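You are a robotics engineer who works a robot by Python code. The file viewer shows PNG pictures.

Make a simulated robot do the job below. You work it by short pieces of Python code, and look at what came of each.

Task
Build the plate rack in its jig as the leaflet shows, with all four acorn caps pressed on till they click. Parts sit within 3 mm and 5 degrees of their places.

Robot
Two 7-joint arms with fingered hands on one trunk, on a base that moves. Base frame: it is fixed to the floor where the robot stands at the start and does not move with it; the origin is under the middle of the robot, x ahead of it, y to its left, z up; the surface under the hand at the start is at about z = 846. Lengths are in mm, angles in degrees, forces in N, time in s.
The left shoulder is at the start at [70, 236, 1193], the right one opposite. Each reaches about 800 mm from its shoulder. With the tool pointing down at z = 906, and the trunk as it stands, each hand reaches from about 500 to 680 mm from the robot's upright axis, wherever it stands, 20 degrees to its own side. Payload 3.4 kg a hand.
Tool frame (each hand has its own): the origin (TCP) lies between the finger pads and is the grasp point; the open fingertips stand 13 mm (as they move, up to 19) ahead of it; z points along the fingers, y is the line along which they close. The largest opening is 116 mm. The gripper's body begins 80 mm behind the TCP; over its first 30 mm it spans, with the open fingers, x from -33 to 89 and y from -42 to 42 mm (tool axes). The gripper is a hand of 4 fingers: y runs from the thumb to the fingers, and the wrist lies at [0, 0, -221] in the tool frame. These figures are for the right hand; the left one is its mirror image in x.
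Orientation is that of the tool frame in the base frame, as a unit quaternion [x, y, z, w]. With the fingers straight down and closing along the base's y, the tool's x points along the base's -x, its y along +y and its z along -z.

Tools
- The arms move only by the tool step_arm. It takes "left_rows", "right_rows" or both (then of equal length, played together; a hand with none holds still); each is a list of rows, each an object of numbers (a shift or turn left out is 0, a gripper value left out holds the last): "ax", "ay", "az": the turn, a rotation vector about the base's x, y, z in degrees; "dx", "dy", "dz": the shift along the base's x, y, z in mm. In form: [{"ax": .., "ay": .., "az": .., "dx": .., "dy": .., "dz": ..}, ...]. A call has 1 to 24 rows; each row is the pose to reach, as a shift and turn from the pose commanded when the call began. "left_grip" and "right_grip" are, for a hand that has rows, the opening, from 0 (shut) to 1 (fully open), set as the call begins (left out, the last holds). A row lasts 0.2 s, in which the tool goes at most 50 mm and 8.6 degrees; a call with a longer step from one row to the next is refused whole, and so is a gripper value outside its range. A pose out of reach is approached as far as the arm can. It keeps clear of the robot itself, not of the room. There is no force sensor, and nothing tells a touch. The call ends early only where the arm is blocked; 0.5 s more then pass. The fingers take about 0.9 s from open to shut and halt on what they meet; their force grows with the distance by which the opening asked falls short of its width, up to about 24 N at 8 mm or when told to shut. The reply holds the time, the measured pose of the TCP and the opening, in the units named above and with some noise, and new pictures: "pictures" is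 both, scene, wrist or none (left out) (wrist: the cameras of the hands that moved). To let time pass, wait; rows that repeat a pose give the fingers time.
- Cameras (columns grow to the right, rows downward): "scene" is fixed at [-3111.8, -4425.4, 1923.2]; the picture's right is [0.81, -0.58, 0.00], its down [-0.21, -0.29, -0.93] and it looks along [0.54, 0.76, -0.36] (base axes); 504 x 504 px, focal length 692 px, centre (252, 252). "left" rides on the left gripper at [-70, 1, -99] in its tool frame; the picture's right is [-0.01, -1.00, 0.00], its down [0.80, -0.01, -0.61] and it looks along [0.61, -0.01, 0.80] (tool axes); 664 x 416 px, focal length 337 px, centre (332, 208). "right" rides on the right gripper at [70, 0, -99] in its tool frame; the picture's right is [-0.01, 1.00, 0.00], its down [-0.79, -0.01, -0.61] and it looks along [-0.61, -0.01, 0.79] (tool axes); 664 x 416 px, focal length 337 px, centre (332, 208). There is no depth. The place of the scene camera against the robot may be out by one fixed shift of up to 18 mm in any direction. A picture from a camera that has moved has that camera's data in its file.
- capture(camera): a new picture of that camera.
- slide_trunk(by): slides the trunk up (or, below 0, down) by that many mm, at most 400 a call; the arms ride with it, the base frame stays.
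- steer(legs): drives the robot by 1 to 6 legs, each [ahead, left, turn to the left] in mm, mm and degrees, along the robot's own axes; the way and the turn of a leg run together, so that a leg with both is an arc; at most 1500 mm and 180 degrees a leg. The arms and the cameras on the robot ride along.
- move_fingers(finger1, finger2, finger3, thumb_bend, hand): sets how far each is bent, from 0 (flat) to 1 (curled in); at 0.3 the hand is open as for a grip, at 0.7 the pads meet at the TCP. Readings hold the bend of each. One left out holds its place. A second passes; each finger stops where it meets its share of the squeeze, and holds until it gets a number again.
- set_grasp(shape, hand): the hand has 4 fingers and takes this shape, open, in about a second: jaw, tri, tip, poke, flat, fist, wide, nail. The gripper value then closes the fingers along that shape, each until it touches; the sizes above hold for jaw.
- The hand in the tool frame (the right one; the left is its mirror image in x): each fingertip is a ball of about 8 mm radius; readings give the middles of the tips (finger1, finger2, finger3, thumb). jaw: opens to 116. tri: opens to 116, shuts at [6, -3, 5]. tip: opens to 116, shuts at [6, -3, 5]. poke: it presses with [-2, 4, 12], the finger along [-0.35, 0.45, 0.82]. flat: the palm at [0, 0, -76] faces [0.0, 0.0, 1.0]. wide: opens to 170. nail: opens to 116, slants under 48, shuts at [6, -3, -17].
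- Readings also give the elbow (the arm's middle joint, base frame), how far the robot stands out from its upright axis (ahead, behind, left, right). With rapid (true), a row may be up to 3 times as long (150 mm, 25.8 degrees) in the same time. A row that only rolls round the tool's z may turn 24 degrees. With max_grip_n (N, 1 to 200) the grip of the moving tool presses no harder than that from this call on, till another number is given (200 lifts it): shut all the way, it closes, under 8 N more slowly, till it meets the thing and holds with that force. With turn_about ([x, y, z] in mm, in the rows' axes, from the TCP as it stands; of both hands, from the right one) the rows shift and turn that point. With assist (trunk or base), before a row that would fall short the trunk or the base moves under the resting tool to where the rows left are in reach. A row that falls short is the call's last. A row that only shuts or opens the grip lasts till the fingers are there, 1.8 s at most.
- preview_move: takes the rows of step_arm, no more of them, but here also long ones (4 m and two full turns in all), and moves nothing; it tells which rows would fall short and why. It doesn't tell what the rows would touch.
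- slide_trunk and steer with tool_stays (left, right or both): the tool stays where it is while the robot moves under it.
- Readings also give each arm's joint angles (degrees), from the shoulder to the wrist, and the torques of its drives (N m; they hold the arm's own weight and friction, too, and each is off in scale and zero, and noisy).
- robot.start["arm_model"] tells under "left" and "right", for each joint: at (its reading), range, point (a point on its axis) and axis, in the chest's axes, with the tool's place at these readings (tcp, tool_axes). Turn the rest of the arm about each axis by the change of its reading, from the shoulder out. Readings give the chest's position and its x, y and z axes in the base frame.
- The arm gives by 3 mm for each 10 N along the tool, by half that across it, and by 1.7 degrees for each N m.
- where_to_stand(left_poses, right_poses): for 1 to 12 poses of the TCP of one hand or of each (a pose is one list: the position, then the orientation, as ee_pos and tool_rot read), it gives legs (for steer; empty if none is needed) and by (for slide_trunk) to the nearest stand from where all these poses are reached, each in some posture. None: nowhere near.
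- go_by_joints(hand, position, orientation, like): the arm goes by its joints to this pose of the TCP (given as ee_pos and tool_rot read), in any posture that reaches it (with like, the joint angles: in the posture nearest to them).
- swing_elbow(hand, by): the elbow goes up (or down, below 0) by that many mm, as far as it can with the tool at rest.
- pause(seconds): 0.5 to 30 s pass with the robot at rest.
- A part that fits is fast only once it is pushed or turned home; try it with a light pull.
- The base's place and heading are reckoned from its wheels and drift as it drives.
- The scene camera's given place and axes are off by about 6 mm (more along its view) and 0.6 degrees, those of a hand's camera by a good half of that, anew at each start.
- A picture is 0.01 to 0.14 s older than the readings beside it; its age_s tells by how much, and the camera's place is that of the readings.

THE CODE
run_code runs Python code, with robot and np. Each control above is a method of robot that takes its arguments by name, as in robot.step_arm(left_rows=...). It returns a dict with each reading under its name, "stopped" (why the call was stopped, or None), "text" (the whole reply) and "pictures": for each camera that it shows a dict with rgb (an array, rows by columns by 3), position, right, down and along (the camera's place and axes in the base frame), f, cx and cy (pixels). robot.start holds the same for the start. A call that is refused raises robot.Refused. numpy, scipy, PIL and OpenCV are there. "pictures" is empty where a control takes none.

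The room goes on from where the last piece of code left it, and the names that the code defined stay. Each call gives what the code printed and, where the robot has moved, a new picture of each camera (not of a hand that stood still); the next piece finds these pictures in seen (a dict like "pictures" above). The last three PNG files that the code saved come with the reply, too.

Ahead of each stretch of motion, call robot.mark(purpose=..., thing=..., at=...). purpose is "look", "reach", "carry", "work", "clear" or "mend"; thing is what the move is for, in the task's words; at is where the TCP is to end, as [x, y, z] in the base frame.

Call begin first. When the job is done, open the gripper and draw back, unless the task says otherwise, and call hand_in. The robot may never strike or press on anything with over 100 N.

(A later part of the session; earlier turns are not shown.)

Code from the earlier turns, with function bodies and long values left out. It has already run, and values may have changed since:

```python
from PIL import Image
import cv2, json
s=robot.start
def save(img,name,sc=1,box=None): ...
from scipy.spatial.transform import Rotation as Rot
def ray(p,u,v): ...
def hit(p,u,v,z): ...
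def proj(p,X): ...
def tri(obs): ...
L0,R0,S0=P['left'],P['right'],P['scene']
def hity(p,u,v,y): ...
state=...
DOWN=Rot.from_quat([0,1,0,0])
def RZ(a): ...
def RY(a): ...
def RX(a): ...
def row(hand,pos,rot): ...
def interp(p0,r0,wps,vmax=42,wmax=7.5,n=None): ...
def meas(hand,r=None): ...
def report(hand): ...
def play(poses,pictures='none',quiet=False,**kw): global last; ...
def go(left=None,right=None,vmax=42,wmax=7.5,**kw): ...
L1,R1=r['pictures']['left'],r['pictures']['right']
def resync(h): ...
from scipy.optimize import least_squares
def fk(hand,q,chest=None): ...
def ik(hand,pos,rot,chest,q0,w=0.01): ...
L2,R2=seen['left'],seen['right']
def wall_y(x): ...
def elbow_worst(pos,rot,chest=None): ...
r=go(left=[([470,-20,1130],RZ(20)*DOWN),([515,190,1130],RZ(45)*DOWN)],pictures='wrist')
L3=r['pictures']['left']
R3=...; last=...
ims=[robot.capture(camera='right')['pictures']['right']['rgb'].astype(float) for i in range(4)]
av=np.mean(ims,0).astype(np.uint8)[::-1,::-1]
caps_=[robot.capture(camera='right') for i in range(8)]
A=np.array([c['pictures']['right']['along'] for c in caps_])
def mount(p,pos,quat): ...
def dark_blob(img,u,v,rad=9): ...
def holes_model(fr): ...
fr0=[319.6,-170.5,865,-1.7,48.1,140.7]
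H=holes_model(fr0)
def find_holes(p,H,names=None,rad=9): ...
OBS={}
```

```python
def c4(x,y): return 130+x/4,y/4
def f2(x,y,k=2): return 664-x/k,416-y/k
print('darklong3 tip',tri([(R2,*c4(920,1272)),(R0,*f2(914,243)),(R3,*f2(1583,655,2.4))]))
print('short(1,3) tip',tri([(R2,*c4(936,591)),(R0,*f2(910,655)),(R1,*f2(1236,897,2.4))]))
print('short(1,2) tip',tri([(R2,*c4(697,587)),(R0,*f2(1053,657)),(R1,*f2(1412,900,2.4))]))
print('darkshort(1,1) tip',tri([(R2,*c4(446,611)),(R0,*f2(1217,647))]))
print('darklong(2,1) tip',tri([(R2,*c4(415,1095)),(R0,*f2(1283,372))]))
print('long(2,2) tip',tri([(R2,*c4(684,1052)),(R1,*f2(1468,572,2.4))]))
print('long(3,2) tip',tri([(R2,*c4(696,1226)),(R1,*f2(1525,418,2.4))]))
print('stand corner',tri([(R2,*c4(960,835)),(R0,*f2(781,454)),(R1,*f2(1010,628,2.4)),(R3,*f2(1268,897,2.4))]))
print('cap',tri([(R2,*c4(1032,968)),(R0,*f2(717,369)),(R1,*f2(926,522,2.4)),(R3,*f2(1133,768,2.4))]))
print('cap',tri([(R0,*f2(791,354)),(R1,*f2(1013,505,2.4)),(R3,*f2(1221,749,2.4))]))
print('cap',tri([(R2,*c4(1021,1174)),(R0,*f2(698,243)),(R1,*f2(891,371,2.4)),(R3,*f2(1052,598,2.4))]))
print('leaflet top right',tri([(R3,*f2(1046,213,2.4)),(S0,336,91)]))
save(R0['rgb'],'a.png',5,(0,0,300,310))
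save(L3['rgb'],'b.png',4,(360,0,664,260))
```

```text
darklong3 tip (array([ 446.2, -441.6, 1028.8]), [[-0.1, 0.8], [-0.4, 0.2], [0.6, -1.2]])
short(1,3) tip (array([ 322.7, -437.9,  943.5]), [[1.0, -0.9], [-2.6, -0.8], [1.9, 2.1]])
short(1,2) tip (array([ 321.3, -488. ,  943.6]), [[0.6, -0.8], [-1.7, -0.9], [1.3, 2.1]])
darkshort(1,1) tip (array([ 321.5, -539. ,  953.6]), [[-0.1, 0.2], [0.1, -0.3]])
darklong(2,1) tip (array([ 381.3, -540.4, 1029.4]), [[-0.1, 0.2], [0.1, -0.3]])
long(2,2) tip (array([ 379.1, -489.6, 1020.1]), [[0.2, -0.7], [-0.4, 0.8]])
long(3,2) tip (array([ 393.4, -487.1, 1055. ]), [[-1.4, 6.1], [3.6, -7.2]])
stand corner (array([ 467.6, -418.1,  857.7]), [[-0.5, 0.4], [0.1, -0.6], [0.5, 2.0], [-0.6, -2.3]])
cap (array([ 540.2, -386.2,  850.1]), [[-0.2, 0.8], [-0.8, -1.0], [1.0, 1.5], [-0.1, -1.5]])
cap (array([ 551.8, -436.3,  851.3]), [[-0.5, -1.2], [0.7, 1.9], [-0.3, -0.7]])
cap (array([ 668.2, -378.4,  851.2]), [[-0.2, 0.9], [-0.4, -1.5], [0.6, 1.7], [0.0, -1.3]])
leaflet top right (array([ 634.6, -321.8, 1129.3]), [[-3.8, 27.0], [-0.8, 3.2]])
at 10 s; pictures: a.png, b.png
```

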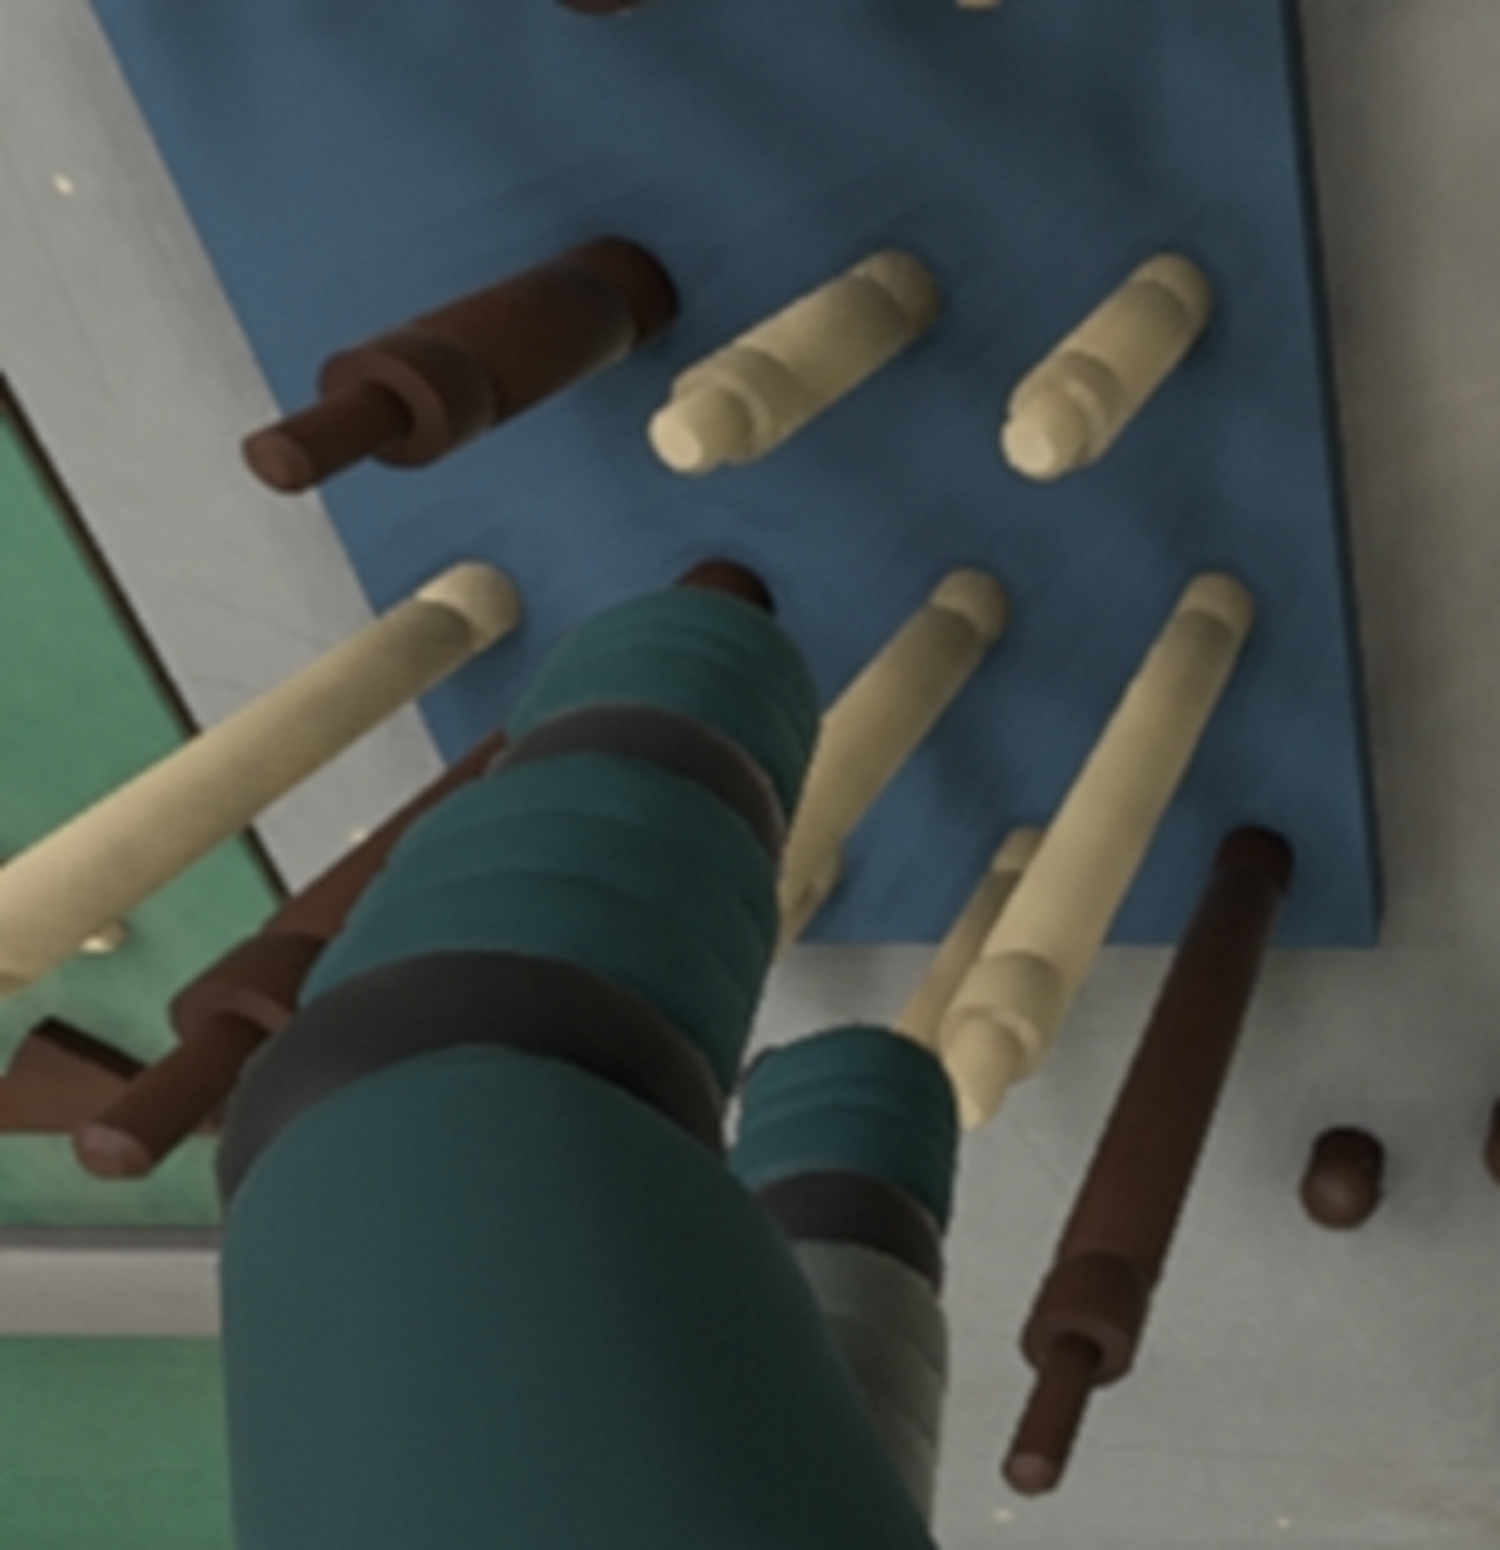

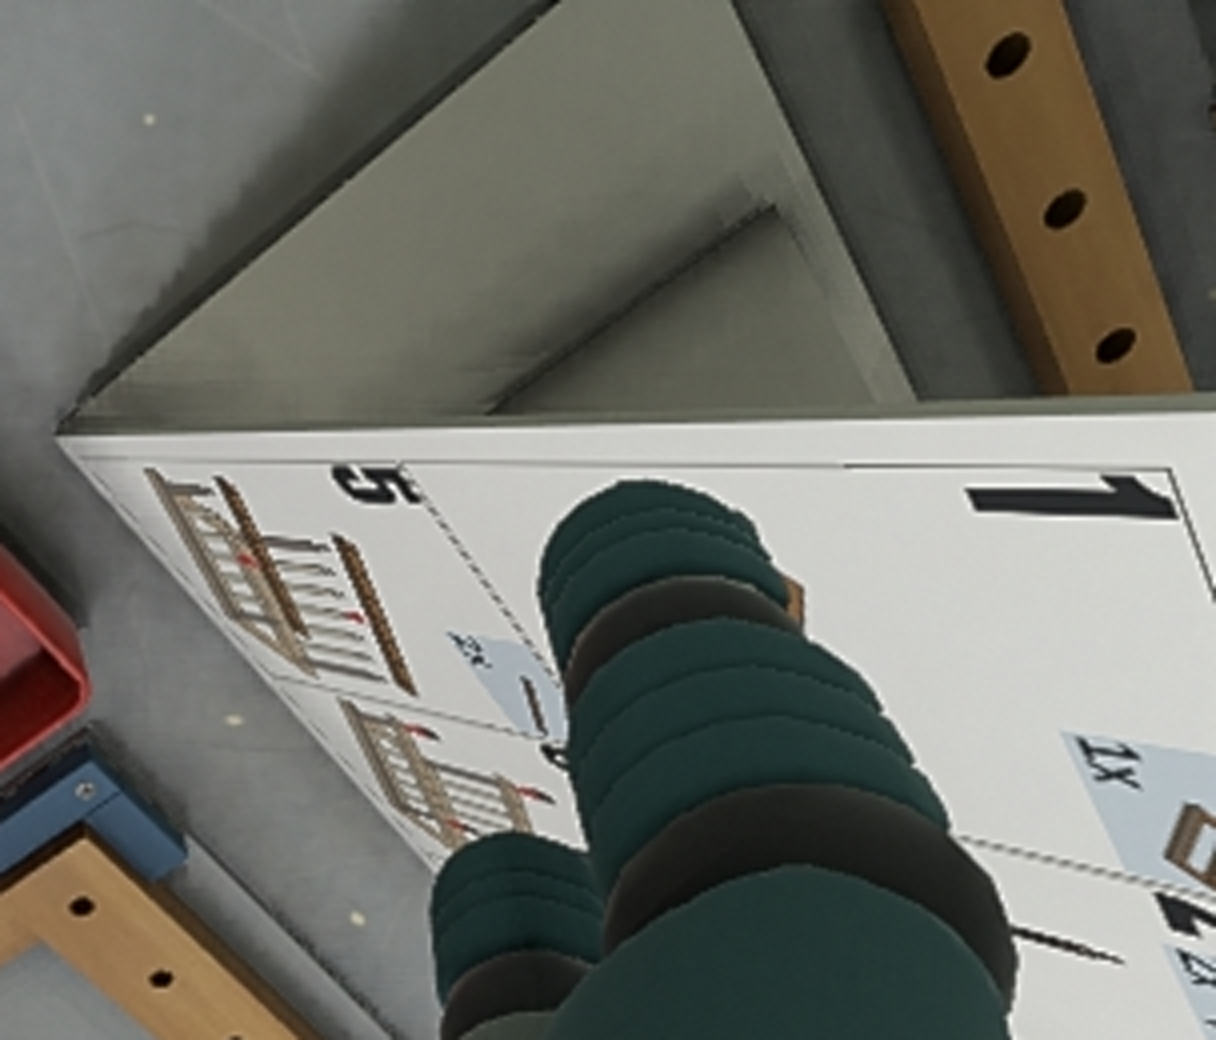

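```python
def c5(x,y): return x/5,y/5
PIC=dict(L0=L0,L1=L1,L2=L2,L3=L3,R0=R0,R1=R1,R2=R2,R3=R3)
EPOCH=dict(L0=0,L1=0,R0=0,R1=0)   # others: current stand
PTS={
 't33':{'R2':c4(920,1272),'R0':c5(1031,1473)},
 't13':{'R2':c4(936,591),'R0':c5(1034,452),'R1':f2(1238,895,2.4)},
 't12':{'R2':c4(697,587),'R0':c5(677,446),'R1':f2(1415,897,2.4)},
 't11':{'R2':c4(446,611),'R0':c5(271,462)},
 't21':{'R2':c4(415,1095),'R0':c5(101,1150)},
 't22':{'R2':c4(684,1054),'R1':f2(1470,569,2.4)},
 'sc':{'R2':c4(960,835),'R0':c5(1374,948),'R1':f2(1010,628,2.4),'R3':f2(1268,897,2.4)},
 'lfR':{'R0':f2(615,447),'R1':f2(807,619,2.4),'R3':f2(1027,884,2.4)},
 'lfL':{'R3':f2(130,872,2.4),'L3':(360+57/4,434/4)},
 'sp1':{'R0':f2(499,456),'R1':f2(663,630,2.4),'R3':f2(868,896,2.4),'L1':(1146/2,27/2)},
 'sp2':{'R1':f2(419,680,2.4),'R3':f2(606,961,2.4),'L1':(900/2,86/2),'L3':(360+357/4,918/4)},
 'sp3':{'R0':f2(133,470),'R1':f2(213,647,2.4),'R3':f2(377,919,2.4),'L1':(690/2,40/2),'L3':(360+234/4,720/4)},
}
def adj(p,m,e=None,sh=None):
    """picture with mount correction m (in camera axes), own pose error e (world), base shift sh"""
    Rc=np.array([p['right'],p['down'],p['along']],float).T
    U,_,Vt=np.linalg.svd(Rc);Rc=U@Vt
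    o=np.array(p['position'],float)+Rc@m[:3];Rc=Rc@Rot.from_rotvec(np.radians(m[3:6])).as_matrix()
    if e is not None:
        o=o+e[:3];Rc=Rot.from_rotvec(np.radians(e[3:])).as_matrix()@Rc
    if sh is not None:
        Z=RZ(sh[2]).as_matrix();o=Z@o+np.array([sh[0],sh[1],0]);Rc=Z@Rc
    q=dict(p);q.update(position=o,right=Rc[:,0],down=Rc[:,1],along=Rc[:,2]);return q
def bundle(verbose=True):
    global MNT,FR,H,X3,CP,SH,ERR
    names=list(PIC);pk=list(PTS)
    x0=np.r_[np.zeros(12),fr0,np.zeros(3),np.zeros(6*len(names)),np.concatenate([tri([(PIC[n],*uv) for n,uv in PTS[k].items()])[0] for k in pk])]
    def unpack(x):
        m={'L':x[:6],'R':x[6:12]};fr=x[12:18];sh=x[18:21];E=x[21:21+6*len(names)].reshape(-1,6);X=x[21+6*len(names):].reshape(-1,3)
        cp={n:adj(PIC[n],m[n[0]],E[i],sh if n in EPOCH else None) for i,n in enumerate(names)}
        return m,fr,sh,E,X,cp
    def f(x):
        m,fr,sh,E,X,cp=unpack(x);Hh=holes_model(fr);res=[]
        for n,o in OBS.items():
            if o: res.append(((proj(cp[n],np.array([Hh[k] for k in o]))-np.array([v[:2] for v in o.values()]))/0.15).ravel())
        for i,k in enumerate(pk):
            for n,uv in PTS[k].items(): res.append((proj(cp[n],X[i])-np.array(uv))/0.5)
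        for k in 'LR': res.append(m[k]/np.array([2.5]*3+[0.35]*3))
        res.append((E/np.array([0.7]*3+[0.12]*3)).ravel());res.append(sh/np.array([2,2,0.2]))
        return np.concatenate(res)
    o=least_squares(f,x0,loss='soft_l1',x_scale='jac')
    MNT,FR,SH,E,X,CP=unpack(o.x);H=holes_model(FR);X3=dict(zip(pk,X));ERR=dict(zip(names,E))
    sd=np.sqrt(np.diag(np.linalg.inv(o.jac.T@o.jac)))
    if verbose:
        with np.printoptions(precision=2):
            print('cost',o.cost,len(o.fun));print('mL',MNT['L'],sd[:6]);print('mR',MNT['R'],sd[6:12]);print('frame',FR,sd[12:18],'shift',SH)
            for n in names: print(n,ERR[n])
            for k in pk: print(k,X3[k],[np.round(proj(CP[n],X3[k])-np.array(uv),1).tolist() for n,uv in PTS[k].items()])
bundle()
```

```text
cost 18.077312216526405 261
mL [ 1.27 -0.17  1.93  0.09  0.13 -0.11] [1.62 1.6  2.1  0.08 0.11 0.14]
mR [ 0.69  1.36 -1.16  0.31 -0.1   0.14] [1.97 2.01 1.76 0.16 0.14 0.13]
frame [ 319.91 -172.78  865.13   -1.66   48.02  140.17] [1.47 1.56 2.21 0.15 0.15 0.45] shift [ 0.54 -0.1  -0.04]
L0 [-0.14 -0.11  0.04 -0.02 -0.01 -0.08]
L1 [-0.04 -0.03 -0.34  0.05  0.01  0.02]
L2 [ 0.11  0.09  0.11 -0.06  0.01 -0.  ]
L3 [ 0.05 -0.    0.07  0.03 -0.    0.08]
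R0 [-0.32 -0.78 -0.24  0.07  0.07  0.01]
R1 [ 0.82  1.69 -0.15 -0.1  -0.23  0.  ]
R2 [-0.04 -0.08  0.86 -0.01  0.04  0.05]
R3 [-0.2   0.   -0.08  0.05  0.04 -0.1 ]
t33 [ 442.83 -441.68 1030.61] [[-0.0, 0.0], [0.0, -0.0]]
t13 [ 322.78 -438.27  944.57] [[0.0, 0.1], [-0.1, -0.3], [0.1, 0.2]]
t12 [ 321.36 -488.52  944.71] [[-0.2, 0.2], [0.8, -0.1], [-0.3, -0.1]]
t11 [ 318.88 -538.    957.23] [[-0.0, 0.1], [0.0, -0.1]]
t21 [ 377.79 -539.25 1032.58] [[0.0, -0.0], [-0.0, 0.0]]
t22 [ 380.88 -489.82 1020.55] [[-0.0, 0.1], [0.0, -0.1]]
sc [ 466.04 -417.53  858.71] [[-0.0, 0.5], [-0.1, -0.4], [-0.0, 0.2], [0.2, -0.2]]
lfR [ 482.84 -320.01  842.3 ] [[-0.2, -0.3], [0.3, 0.1], [-0.1, 0.1]]
lfL [494.81  99.76 841.81] [[-0.2, 0.2], [-0.5, 0.1]]
sp1 [ 480.66 -246.85  837.24] [[0.2, -0.2], [0.0, 0.3], [-0.2, -0.1], [-0.0, -0.1]]
sp2 [ 453.51 -130.68  836.98] [[0.2, 0.0], [-0.0, -0.1], [0.1, -0.0], [0.1, -0.1]]
sp3 [473.12 -22.93 837.43] [[0.1, -0.4], [-0.2, 0.1], [0.6, 0.0], [0.2, -0.0], [0.3, -0.1]]
at 10 s; pictures: none, as the robot has not moved
```

```python
def circ(c,r,ax=(0,0,1),n=40):
    ax=np.array(ax,float);ax/=np.linalg.norm(ax);a=np.cross(ax,[1,0.1,0]);a/=np.linalg.norm(a);b=np.cross(ax,a)
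    t=np.linspace(0,2*np.pi,n+1)[:,None];return np.array(c)+r*(np.cos(t)*a+np.sin(t)*b)
def overlay(p,curves,box,sc,name,pts=(),gain=1.0):
    x0,y0,x1,y1=[int(b) for b in box];x0=max(x0,0);y0=max(y0,0)
    im=p['rgb'][y0:y1,x0:x1]
    if gain!=1: im=(255*(im/255.)**(1/gain)).astype(np.uint8)
    im=cv2.resize(im,None,fx=sc,fy=sc,interpolation=cv2.INTER_CUBIC).copy()
    for c in curves:
        col=(255,0,0)
        if isinstance(c,tuple): c,col=c
        uv=(proj(p,c)-[x0,y0])*sc-0.5
        cv2.polylines(im,[np.round(uv*16).astype(np.int32)],False,col,1,cv2.LINE_AA,4)
    for X in pts:
        uv=(proj(p,X)-[x0,y0])*sc-0.5;cv2.drawMarker(im,tuple(int(round(a)) for a in uv),(0,255,0),cv2.MARKER_CROSS,9,1)
    if name: Image.fromarray(im).save(name)
    return im
ZS=858.7
def rings(xy,prof,z0,ax=(0,0,1)): return [circ(np.r_[xy,z0]+np.array(ax)*h,r,ax) for h,r in prof]
pl=lambda L:[(0,7),(L-10,7),(L,7),(L,4.5),(L+11,3)]
pd_=lambda L:[(0,8.5),(L-10,8.5),(L,8.5),(L,4),(L+22,2.5)]
cv=rings(X3['t13'][:2],pl(75),ZS)+rings(X3['t12'][:2],pl(75),ZS)+rings([319.8,-538.4],pd_(75),ZS)+rings(X3['t33'][:2],pd_(150),ZS)+rings(X3['t22'][:2],pl(150),ZS)
overlay(CP['R0'],cv,(40,40,260,110),7,'a.png',gain=1.4)
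overlay(CP['R2'],cv,(220,85,385,330),6,'b.png',gain=1.4)
overlay(CP['R3'],cv,(0,0,150,160),8,'c.png',gain=1.6);
```

```text
at 10 s; pictures: a.png, b.png, c.png
```

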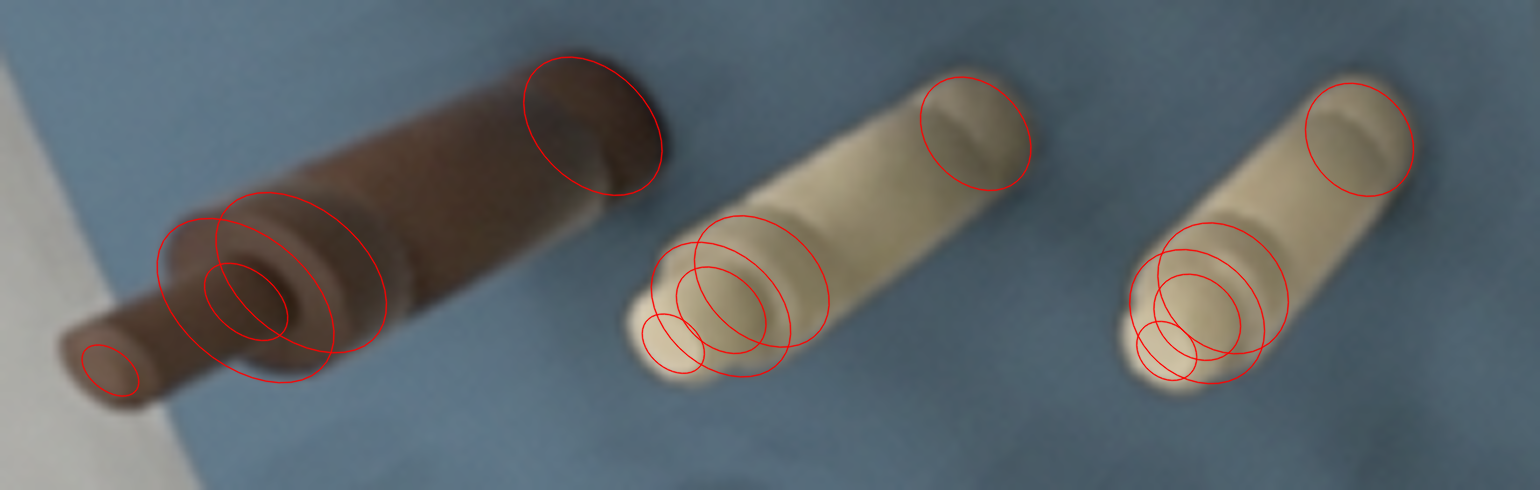

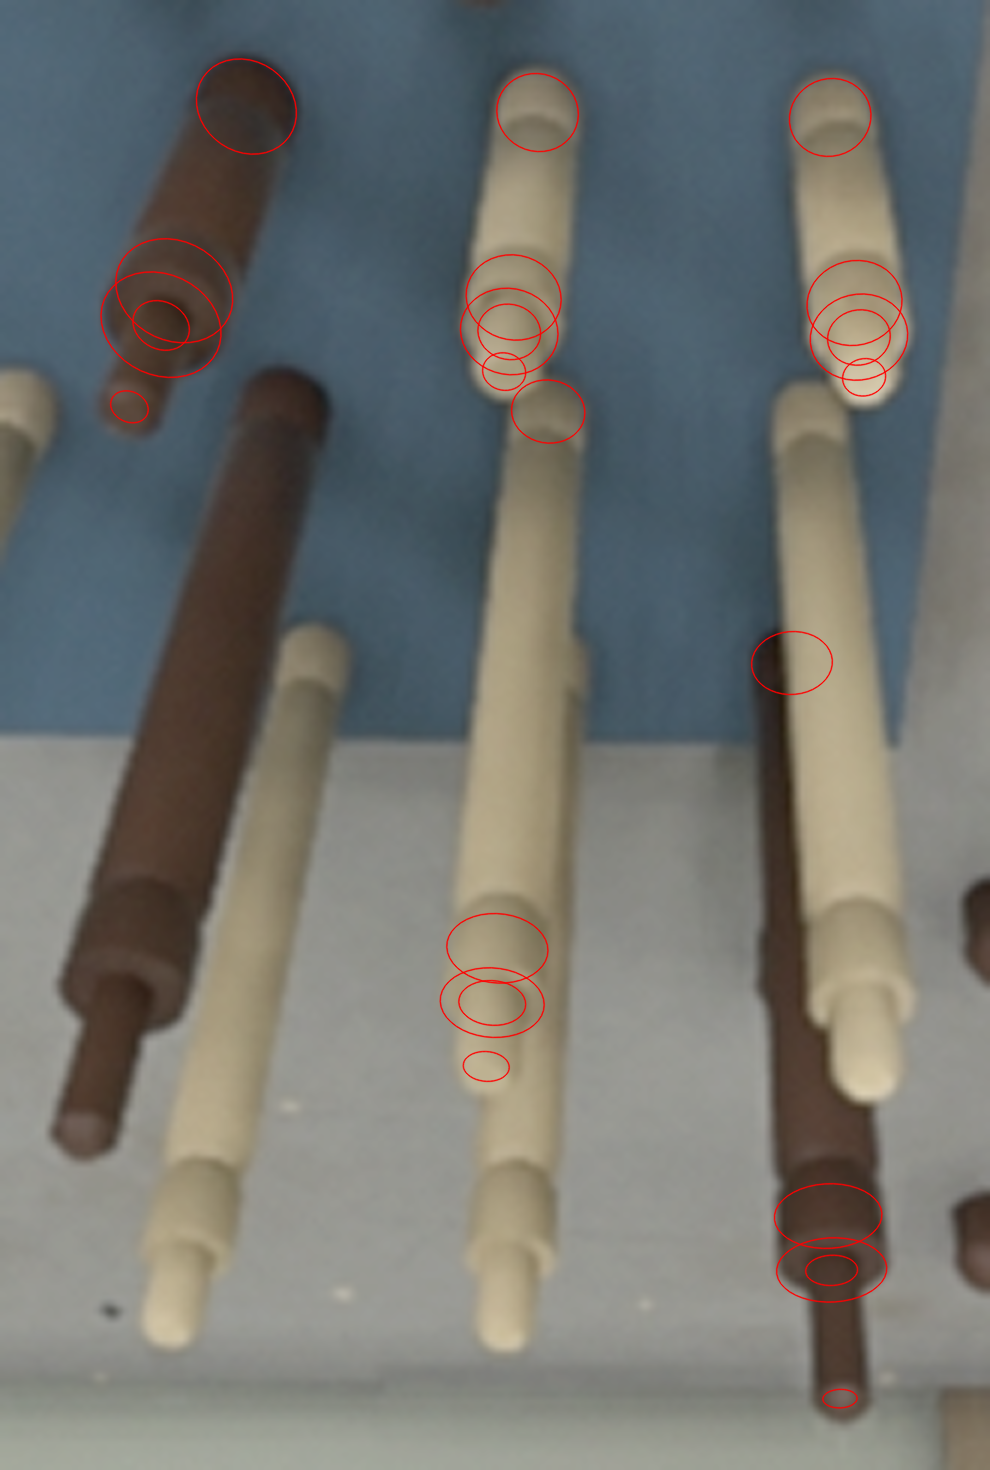

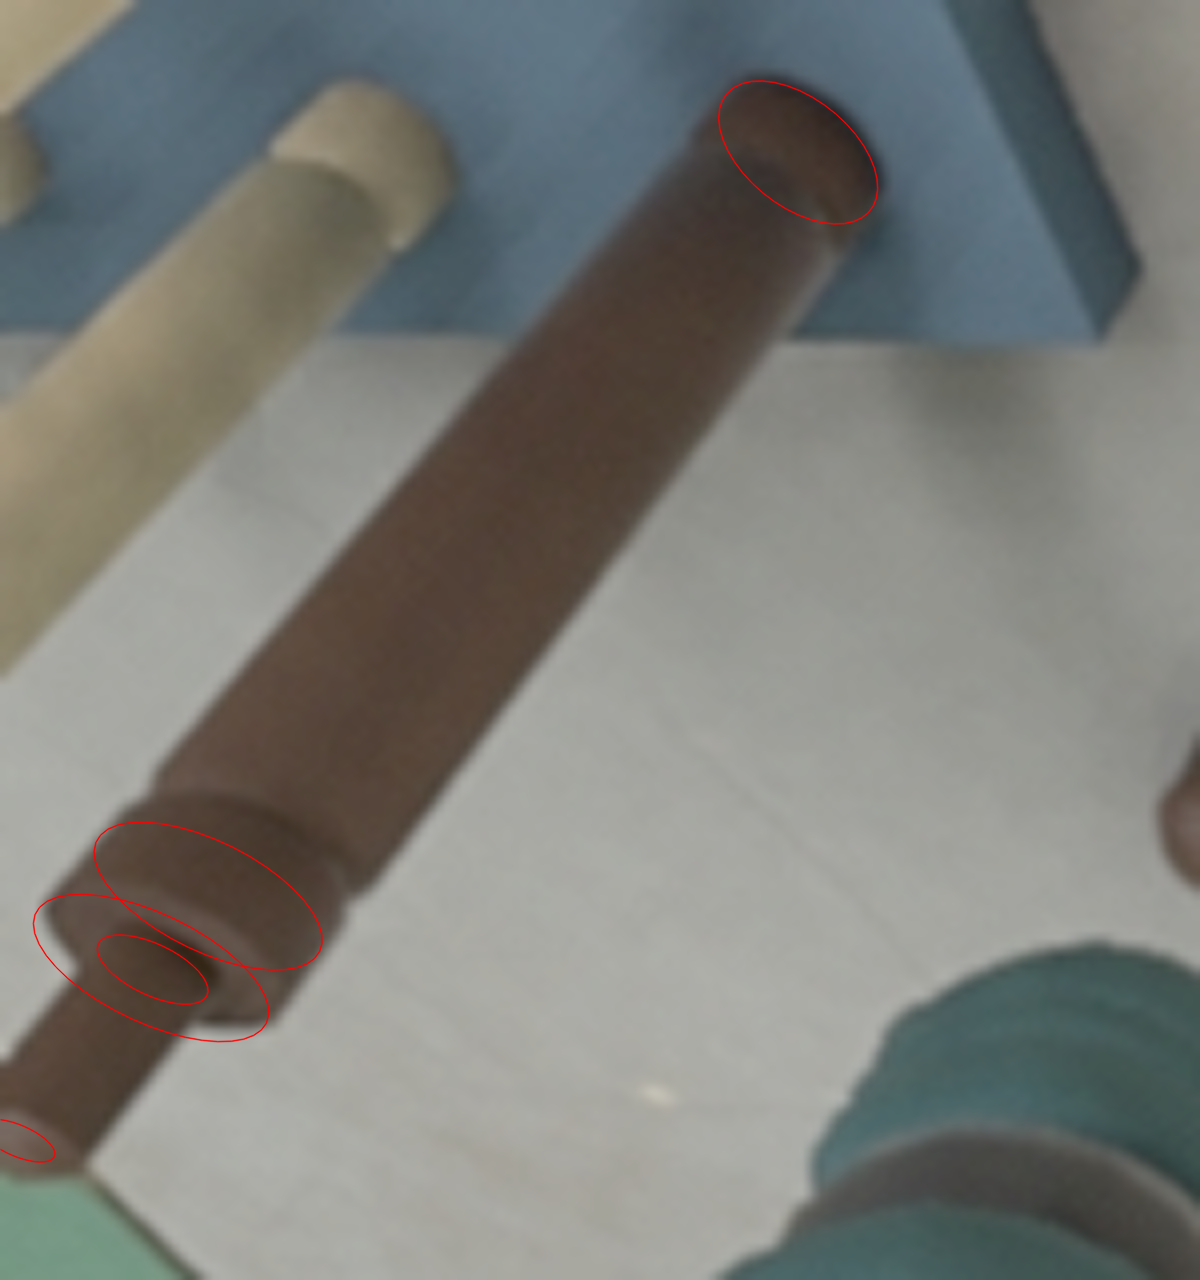

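```python
YAW=-1.66
G=RZ(180+YAW)*DOWN
ex=RZ(YAW).apply([1,0,0]);ey=RZ(YAW).apply([0,1,0]);ez=np.array([0,0,1.])
ZS=857.3
def slot(r_,c_): return np.array([322.8,-438.3,ZS])+ex*60*(r_-1)+ey*50*(c_-3)
print([slot(*a) for a in [(3,3),(2,1),(2,2),(1,1),(1,2)]])
tgt=slot(3,3)-19*ex+[0,0,205]
robot.mark(purpose='reach',thing='long post',at=(slot(3,3)-19*ex+[0,0,148]).tolist())
r=go(right=[([400,-350,1120],RZ(90)*DOWN),(tgt,G)],wmax=8.3,right_grip=34/116,pictures='wrist')
print(r['right_fingertips'],r['right_bend'])
R4=r['pictures']['right']
save(R4['rgb'],'a.png',2.4)
L4=robot.capture(camera='left')['pictures']['left']
```

```text
[array([ 442.7, -441.8,  857.3]), array([ 379.9, -540. ,  857.3]), array([ 381.3, -490. ,  857.3]), array([ 319.9, -538.3,  857.3]), array([ 321.4, -488.3,  857.3])]
right pos [ 423.  -443.6 1061.2] err [-0.8 -2.4 -1.1] roterr [-0.34, 0.0, -0.06] w 33.1 J [96.4, 56.3, -83.3, 92.4, -86.3, 101.8, -51.7] stop None
[[18.3, 24.6, 4.9], [-19.8, 25.2, 4.4], [-18.6, -24.7, 4.9], [18.2, -25.1, 4.8]] [0.58, 0.58, 0.58, 0.59]
at 15 s; pictures: scene, right, a.png
```

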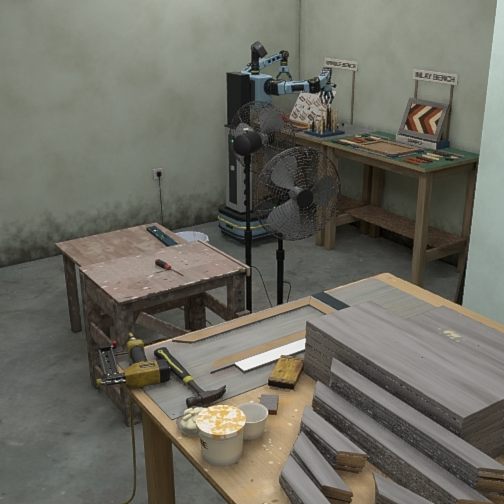

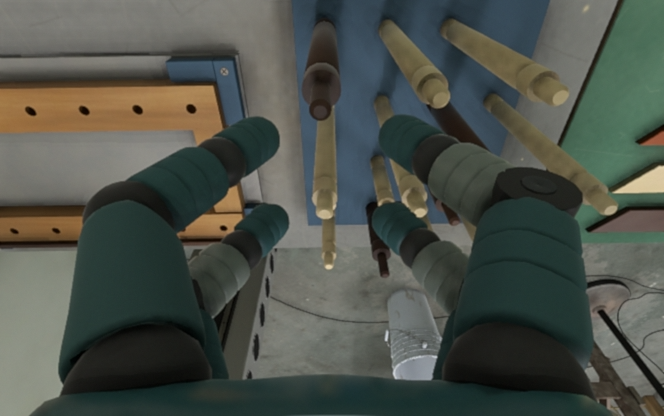

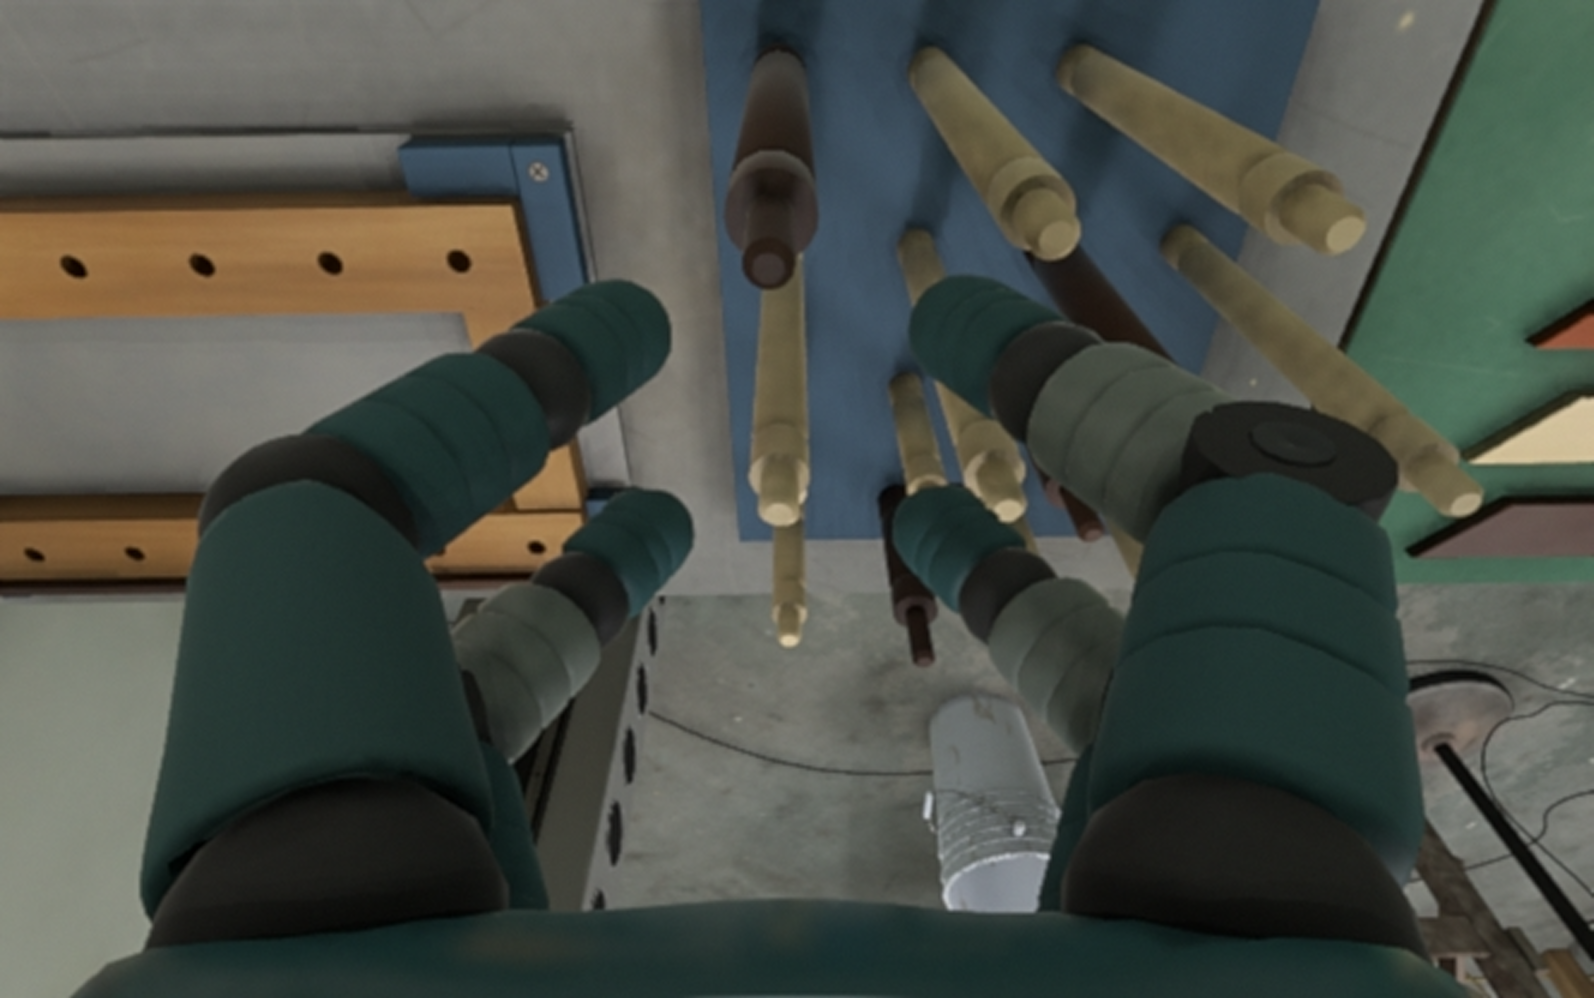

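```python
def k24(x,y): return x/2.4,y/2.4
PIC['R4']=R4
def cam(p,h='R'): return adj(p,MNT[h])
OBS['R4']=find_holes(cam(R4),H,rad=8);print(OBS['R4'])
PTS['t33']['R4']=k24(767,264);PTS['t22']['R4']=k24(1009,507);PTS['t11']['R4']=k24(1090,532)
PTS['t32']={'R2':c4(696,1227),'R4':k24(1056,238)};PTS['t31']={'R2':c4(473,1224),'R4':k24(1345,235)}
PTS['t23']={'R2':c4(938,1060),'R4':k24(780,511)};PTS['t03']={'R2':c4(962,304),'R4':k24(789,640)};PTS['t02']={'R2':c4(679,324),'R4':k24(924,660)}
PTS['screw']={'R4':k24(538,172),'R0':f2(669,539),'R1':f2(884,735,2.4),'L0':(1241/2,70/2),'R2':c4(1184,697)}
bundle()
t,M=mount(R4,r['right_ee_pos'],r['right_tool_rot']);print(t)
t,M=mount(cam(R4),r['right_ee_pos'],r['right_tool_rot']);print(t)
pt=dict(position=t,right=M[:,0],down=M[:,1],along=M[:,2],f=337.2,cx=332,cy=208)
print(proj(pt,np.array(r['right_fingertips']))*2.4)
def hitx(p,u,v,x):
    o,d=ray(p,u,v); return o+d*(x-o[0])/d[0]
for uv in [(615,334),(530,385),(305,535),(965,330),(1050,385),(1290,500)]: print(hitx(pt,*k24(*uv),19))
```

```text
{'B3': (np.float64(30.75208717004297), np.float64(111.38720073664825), np.float64(9.799157225604159)), 'B4': (np.float64(84.28247958426132), np.float64(110.67786439000247), np.float64(9.76118636561909)), 'B5': (np.float64(137.70299300024138), np.float64(109.88595220854454), np.float64(9.883611045224928)), 'B6': (np.float64(191.28061103185925), np.float64(109.0147408464099), np.float64(9.95847445288768)), 'F1': (np.float64(14.41289023162135), np.float64(231.5337361530715), np.float64(6.843019876790419)), 'F2': (np.float64(56.22676463200201), np.float64(230.95987189148454), np.float64(6.850768156166384)), 'F6': (np.float64(223.5641367912535), np.float64(228.35157640478008), np.float64(6.80934211854852))}
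cost 23.787954624914267 317
mL [ 0.38 -0.05  1.51  0.08  0.16 -0.16] [0.93 1.29 1.7  0.08 0.09 0.12]
mR [ 1.66  1.63 -0.77  0.29 -0.01  0.12] [0.53 1.33 1.5  0.1  0.1  0.11]
frame [ 320.11 -171.89  865.98   -1.58   47.96  140.03] [0.62 0.6  1.92 0.11 0.09 0.28] shift [ 0.39 -0.27 -0.02]
L0 [-0.17 -0.08  0.05 -0.02 -0.   -0.09]
L1 [-0.07 -0.03 -0.35  0.05  0.01  0.02]
L2 [ 0.18  0.14  0.11 -0.05  0.01  0.01]
L3 [ 0.06 -0.02  0.08  0.04 -0.01  0.09]
R0 [-0.24 -0.95 -0.12  0.06  0.05  0.03]
R1 [ 0.73  1.56  0.11 -0.11 -0.26  0.  ]
R2 [-0.05  0.06  1.18 -0.05  0.01  0.04]
R3 [-0.24 -0.08 -0.03  0.03  0.05 -0.11]
R4 [-0.   -0.06 -0.68 -0.1  -0.04  0.  ]
t33 [ 442.59 -439.92 1031.49] [[0.5, -0.0], [0.1, 0.0], [0.2, -0.0]]
t13 [ 323.4  -436.99  945.06] [[-0.0, 0.1], [-0.1, -0.4], [0.1, 0.2]]
t12 [ 322.1  -487.24  945.1 ] [[-0.2, 0.3], [0.6, -0.1], [-0.2, -0.1]]
t11 [ 319.9  -536.78  957.  ] [[0.1, 0.0], [0.3, -0.1], [0.6, 0.2]]
t21 [ 378.69 -538.   1032.63] [[0.0, -0.2], [-0.0, 0.1]]
t22 [ 381.64 -488.77 1020.76] [[-0.4, 0.1], [-0.1, 0.0], [-0.3, -0.1]]
sc [ 466.66 -416.07  859.15] [[-0.0, 0.5], [-0.2, -0.4], [0.0, 0.2], [0.1, -0.2]]
lfR [ 483.25 -318.58  842.89] [[-0.2, -0.3], [0.4, 0.1], [-0.1, 0.1]]
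lfL [494.5  100.52 842.63] [[-0.2, 0.2], [-0.5, 0.1]]
sp1 [ 480.78 -245.57  838.18] [[0.2, -0.2], [0.1, 0.3], [-0.3, -0.1], [-0.0, -0.1]]
sp2 [ 453.52 -129.62  837.92] [[0.2, 0.0], [-0.0, -0.1], [0.1, -0.1], [0.1, -0.0]]
sp3 [472.95 -21.98 838.39] [[0.1, -0.4], [-0.2, 0.1], [0.7, 0.0], [0.2, -0.0], [0.3, -0.0]]
t32 [ 441.12 -490.12 1021.06] [[-0.1, 0.0], [-0.1, -0.0]]
t31 [ 439.57 -540.46 1021.3 ] [[-0.6, 0.2], [-0.2, -0.0]]
t23 [ 383.18 -438.73 1021.23] [[0.0, 0.0], [0.0, -0.0]]
t03 [ 263.29 -435.34  946.76] [[0.2, 0.0], [0.3, -0.0]]
t02 [ 262.19 -485.26  958.04] [[0.2, -0.0], [0.2, -0.0]]
screw [ 414.1  -351.21  855.7 ] [[-0.1, -0.1], [-0.4, 0.2], [0.1, -0.2], [-0.1, 0.1], [0.0, 0.1]]
[ 69.4  -1.  -99.2]
[  68.5    0.7 -100.8]
[[970.  332. ]
 [947.5 541. ]
 [652.7 536. ]
 [619.2 336.4]]
[ 19.  -25.4   3.9]
[ 19.  -33.6 -10.6]
[ 19.  -47.7 -40.1]
[19.  23.7  4.1]
[ 19.   31.6 -11.8]
[ 19.   49.7 -35.8]
at 15 s; pictures: none, as the robot has not moved
```

```python
CT={'R':(np.array([68.5,1.55,-100.0]),M.copy())}
def tool_from(pc,h='R'):
    t,M_=CT[h];Rc=np.array([pc['right'],pc['down'],pc['along']]).T
    Rt=Rot.from_matrix(Rc@M_.T);return np.array(pc['position'])-Rt.apply(t),Rt
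tp,tr=tool_from(CP['R4']);print(tp,tp-state['right'][0],np.degrees((tr*state['right'][1].inv()).as_rotvec()))
YAW=FR[3];ex=RZ(YAW).apply([1,0,0]);ey=RZ(YAW).apply([0,1,0]);ZS=858.3;ZF=FR[2]
def slot(r_,c_): return np.array([323.3,-437.0,ZS])+ex*60*(r_-1)+ey*50*(c_-3)
for k in X3:
    if k[0]=='t': print(k,X3[k]-slot(int(k[1]),int(k[2])))
def GY(a): return RZ(a+YAW)*DOWN
def tcp_for(pt_,rot): return np.array(pt_,float)-rot.apply([19,0,5])
pinch=np.r_[X3['t33'][:2],ZS+150-6]
g=GY(165)
bias=np.array([0,-2.0,0])
robot.mark(purpose='reach',thing='long post',at=tcp_for(pinch,g).tolist())
r=go(right=[(tcp_for(pinch+[0,0,32],g)-bias,g),(tcp_for(pinch,g)-bias,g)],vmax=18,right_grip=27/116,pictures='wrist')
R5=r['pictures']['right'];tp,tr=tool_from(cam(R5));print(tp,tp-state['right'][0],np.degrees((tr*state['right'][1].inv()).as_rotvec()),'rod in tool',tr.inv().apply(pinch-tp))
overlay(cam(R5),rings(pinch[:2],[(0,8.5),(150,8.5),(150,4),(173.2,2.5)],ZS)+[(circ(tp+tr.apply(t_),8,tp+tr.apply(t_)-cam(R5)['position']),(0,255,0)) for t_ in r['right_fingertips']],(200,0,500,280),4,'a.png',gain=1.4);
```

```text
[ 423.1 -442.9 1061.3] [-0.6 -1.7 -1. ] [-0.4 -0.  -0.1]
t33 [ -0.7   0.4 173.2]
t13 [ 0.1  0.  86.8]
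t12 [ 0.2 -0.3 86.8]
t11 [-0.6  0.2 98.7]
t21 [ -1.8   0.6 174.3]
t22 [ -0.3  -0.1 162.5]
t32 [ -0.8   0.2 162.8]
t31 [ -0.9  -0.2 163. ]
t23 [ -0.1  -0.1 162.9]
t03 [-0.   0.  88.5]
t02 [ 0.2  0.1 99.7]
right pos [ 422.2 -434.  1008.2] err [-2.2 -1.5  0.9] roterr [0.02, 0.11, 0.14] w 25.6 J [90.7, 56.9, -85.2, 94.9, -89.3, 95.2, -35.5] stop None
[ 422.4 -435.8 1008.2] [-1.9 -3.3  0.9] [-0.   0.1  0.1] rod in tool [20.5 -1.8  5.8]
at 17 s; pictures: scene, right, a.png
```

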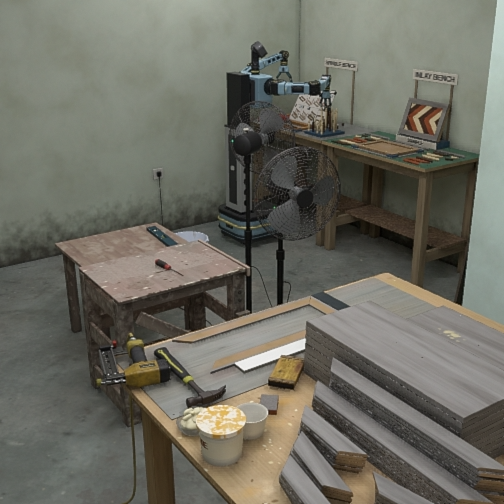

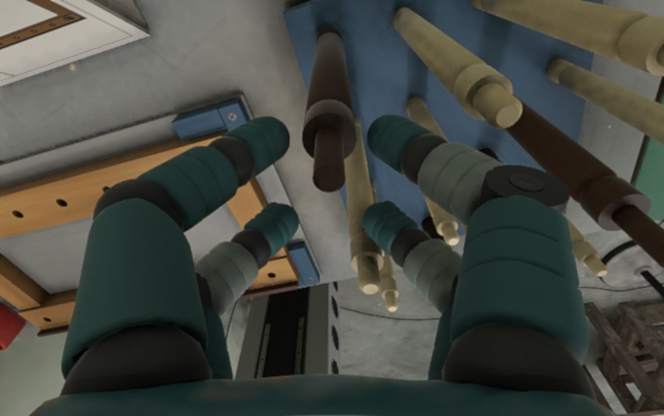

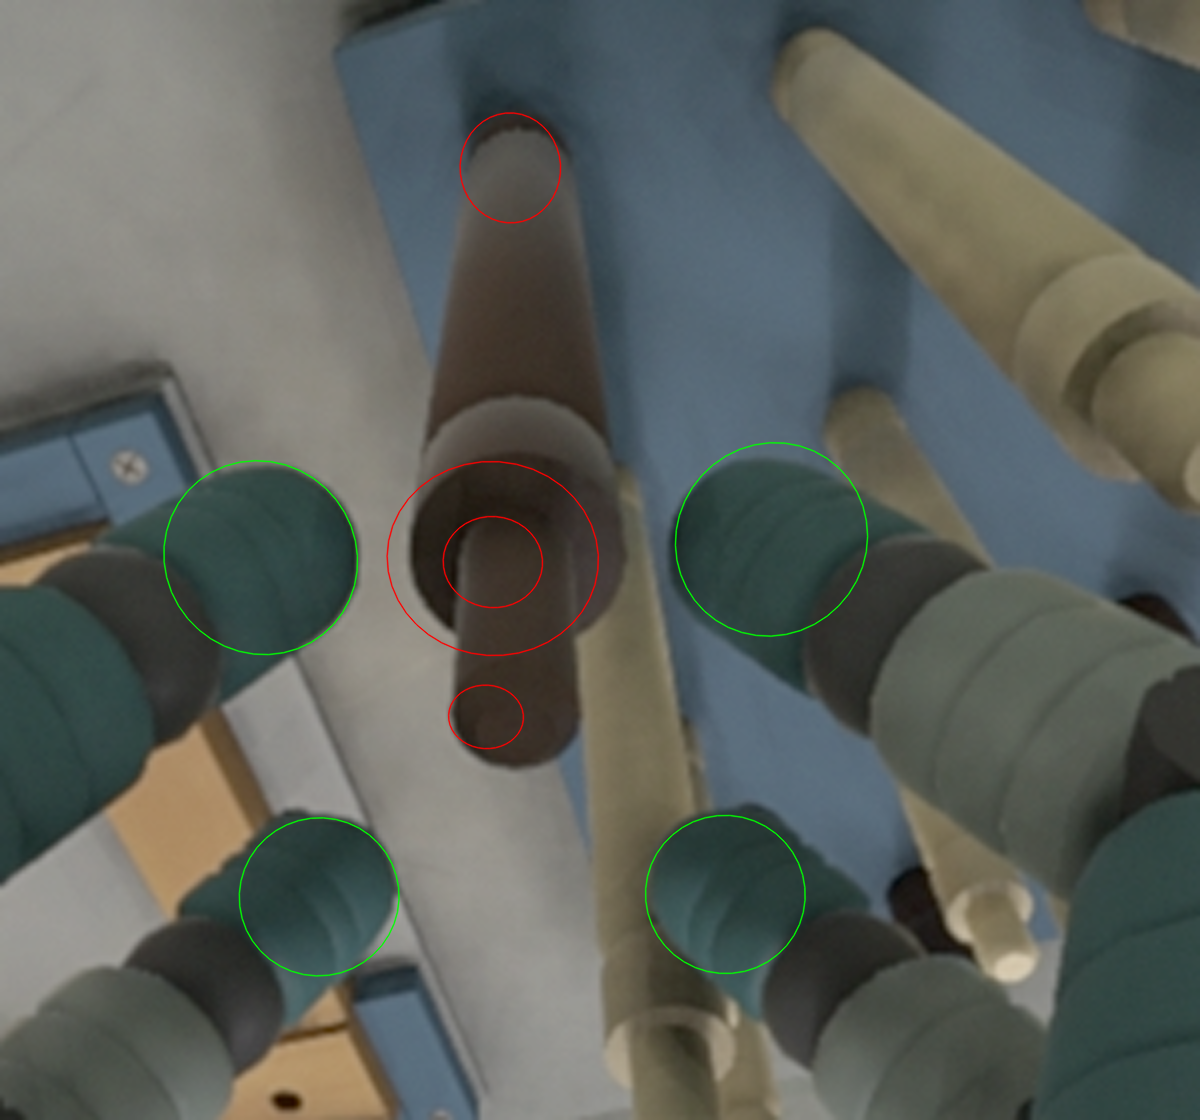

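```python
def pnp(p,h='R',extra=(),rad=8,names=None,verbose=True,sp=1.2,sa=0.13):
    pc=cam(p,h);o=find_holes(pc,H,names,rad=rad)
    X=[H[k] for k in o]+[e[0] for e in extra];U=[v[:2] for v in o.values()]+[e[1] for e in extra]
    if not X: 
        if verbose: print('no holes')
        return pc
    W=np.array([0.2]*len(o)+[0.5]*len(extra))[:,None];X=np.array(X);U=np.array(U)
    f=lambda e:np.r_[((proj(adj(p,MNT[h],e),X)-U)/W).ravel(),e/np.array([sp]*3+[sa]*3)]
    s_=least_squares(f,np.zeros(6),loss='soft_l1');q=adj(p,MNT[h],s_.x);q['holes']=o
    if verbose: print('pnp',list(o),'e',np.round(s_.x,2).tolist(),'res',np.round(np.abs(proj(q,X)-U).max(1),1).tolist())
    return q
C5=pnp(R5);tp,tr=tool_from(C5);print(tp,tp-state['right'][0],'rod in tool',tr.inv().apply(pinch-tp))
overlay(C5,rings(pinch[:2],[(0,8.5),(150,8.5),(150,4),(173.2,2.5)],ZS)+[circ(H[k],4.5) for k in H],(0,0,664,416),2.4,'a.png',gain=1.4,pts=[X3[k] for k in X3 if k[0]=='t']);
```

```text
pnp ['B2', 'B3', 'F0', 'F6'] e [0.61, 1.48, 0.68, -0.09, -0.01, -0.07] res [0.0, 0.1, 0.1, 0.1]
[ 423.1 -434.4 1008.8] [-1.3 -2.   1.5] rod in tool [20.3 -0.3  6.5]
at 17 s; pictures: a.png
```

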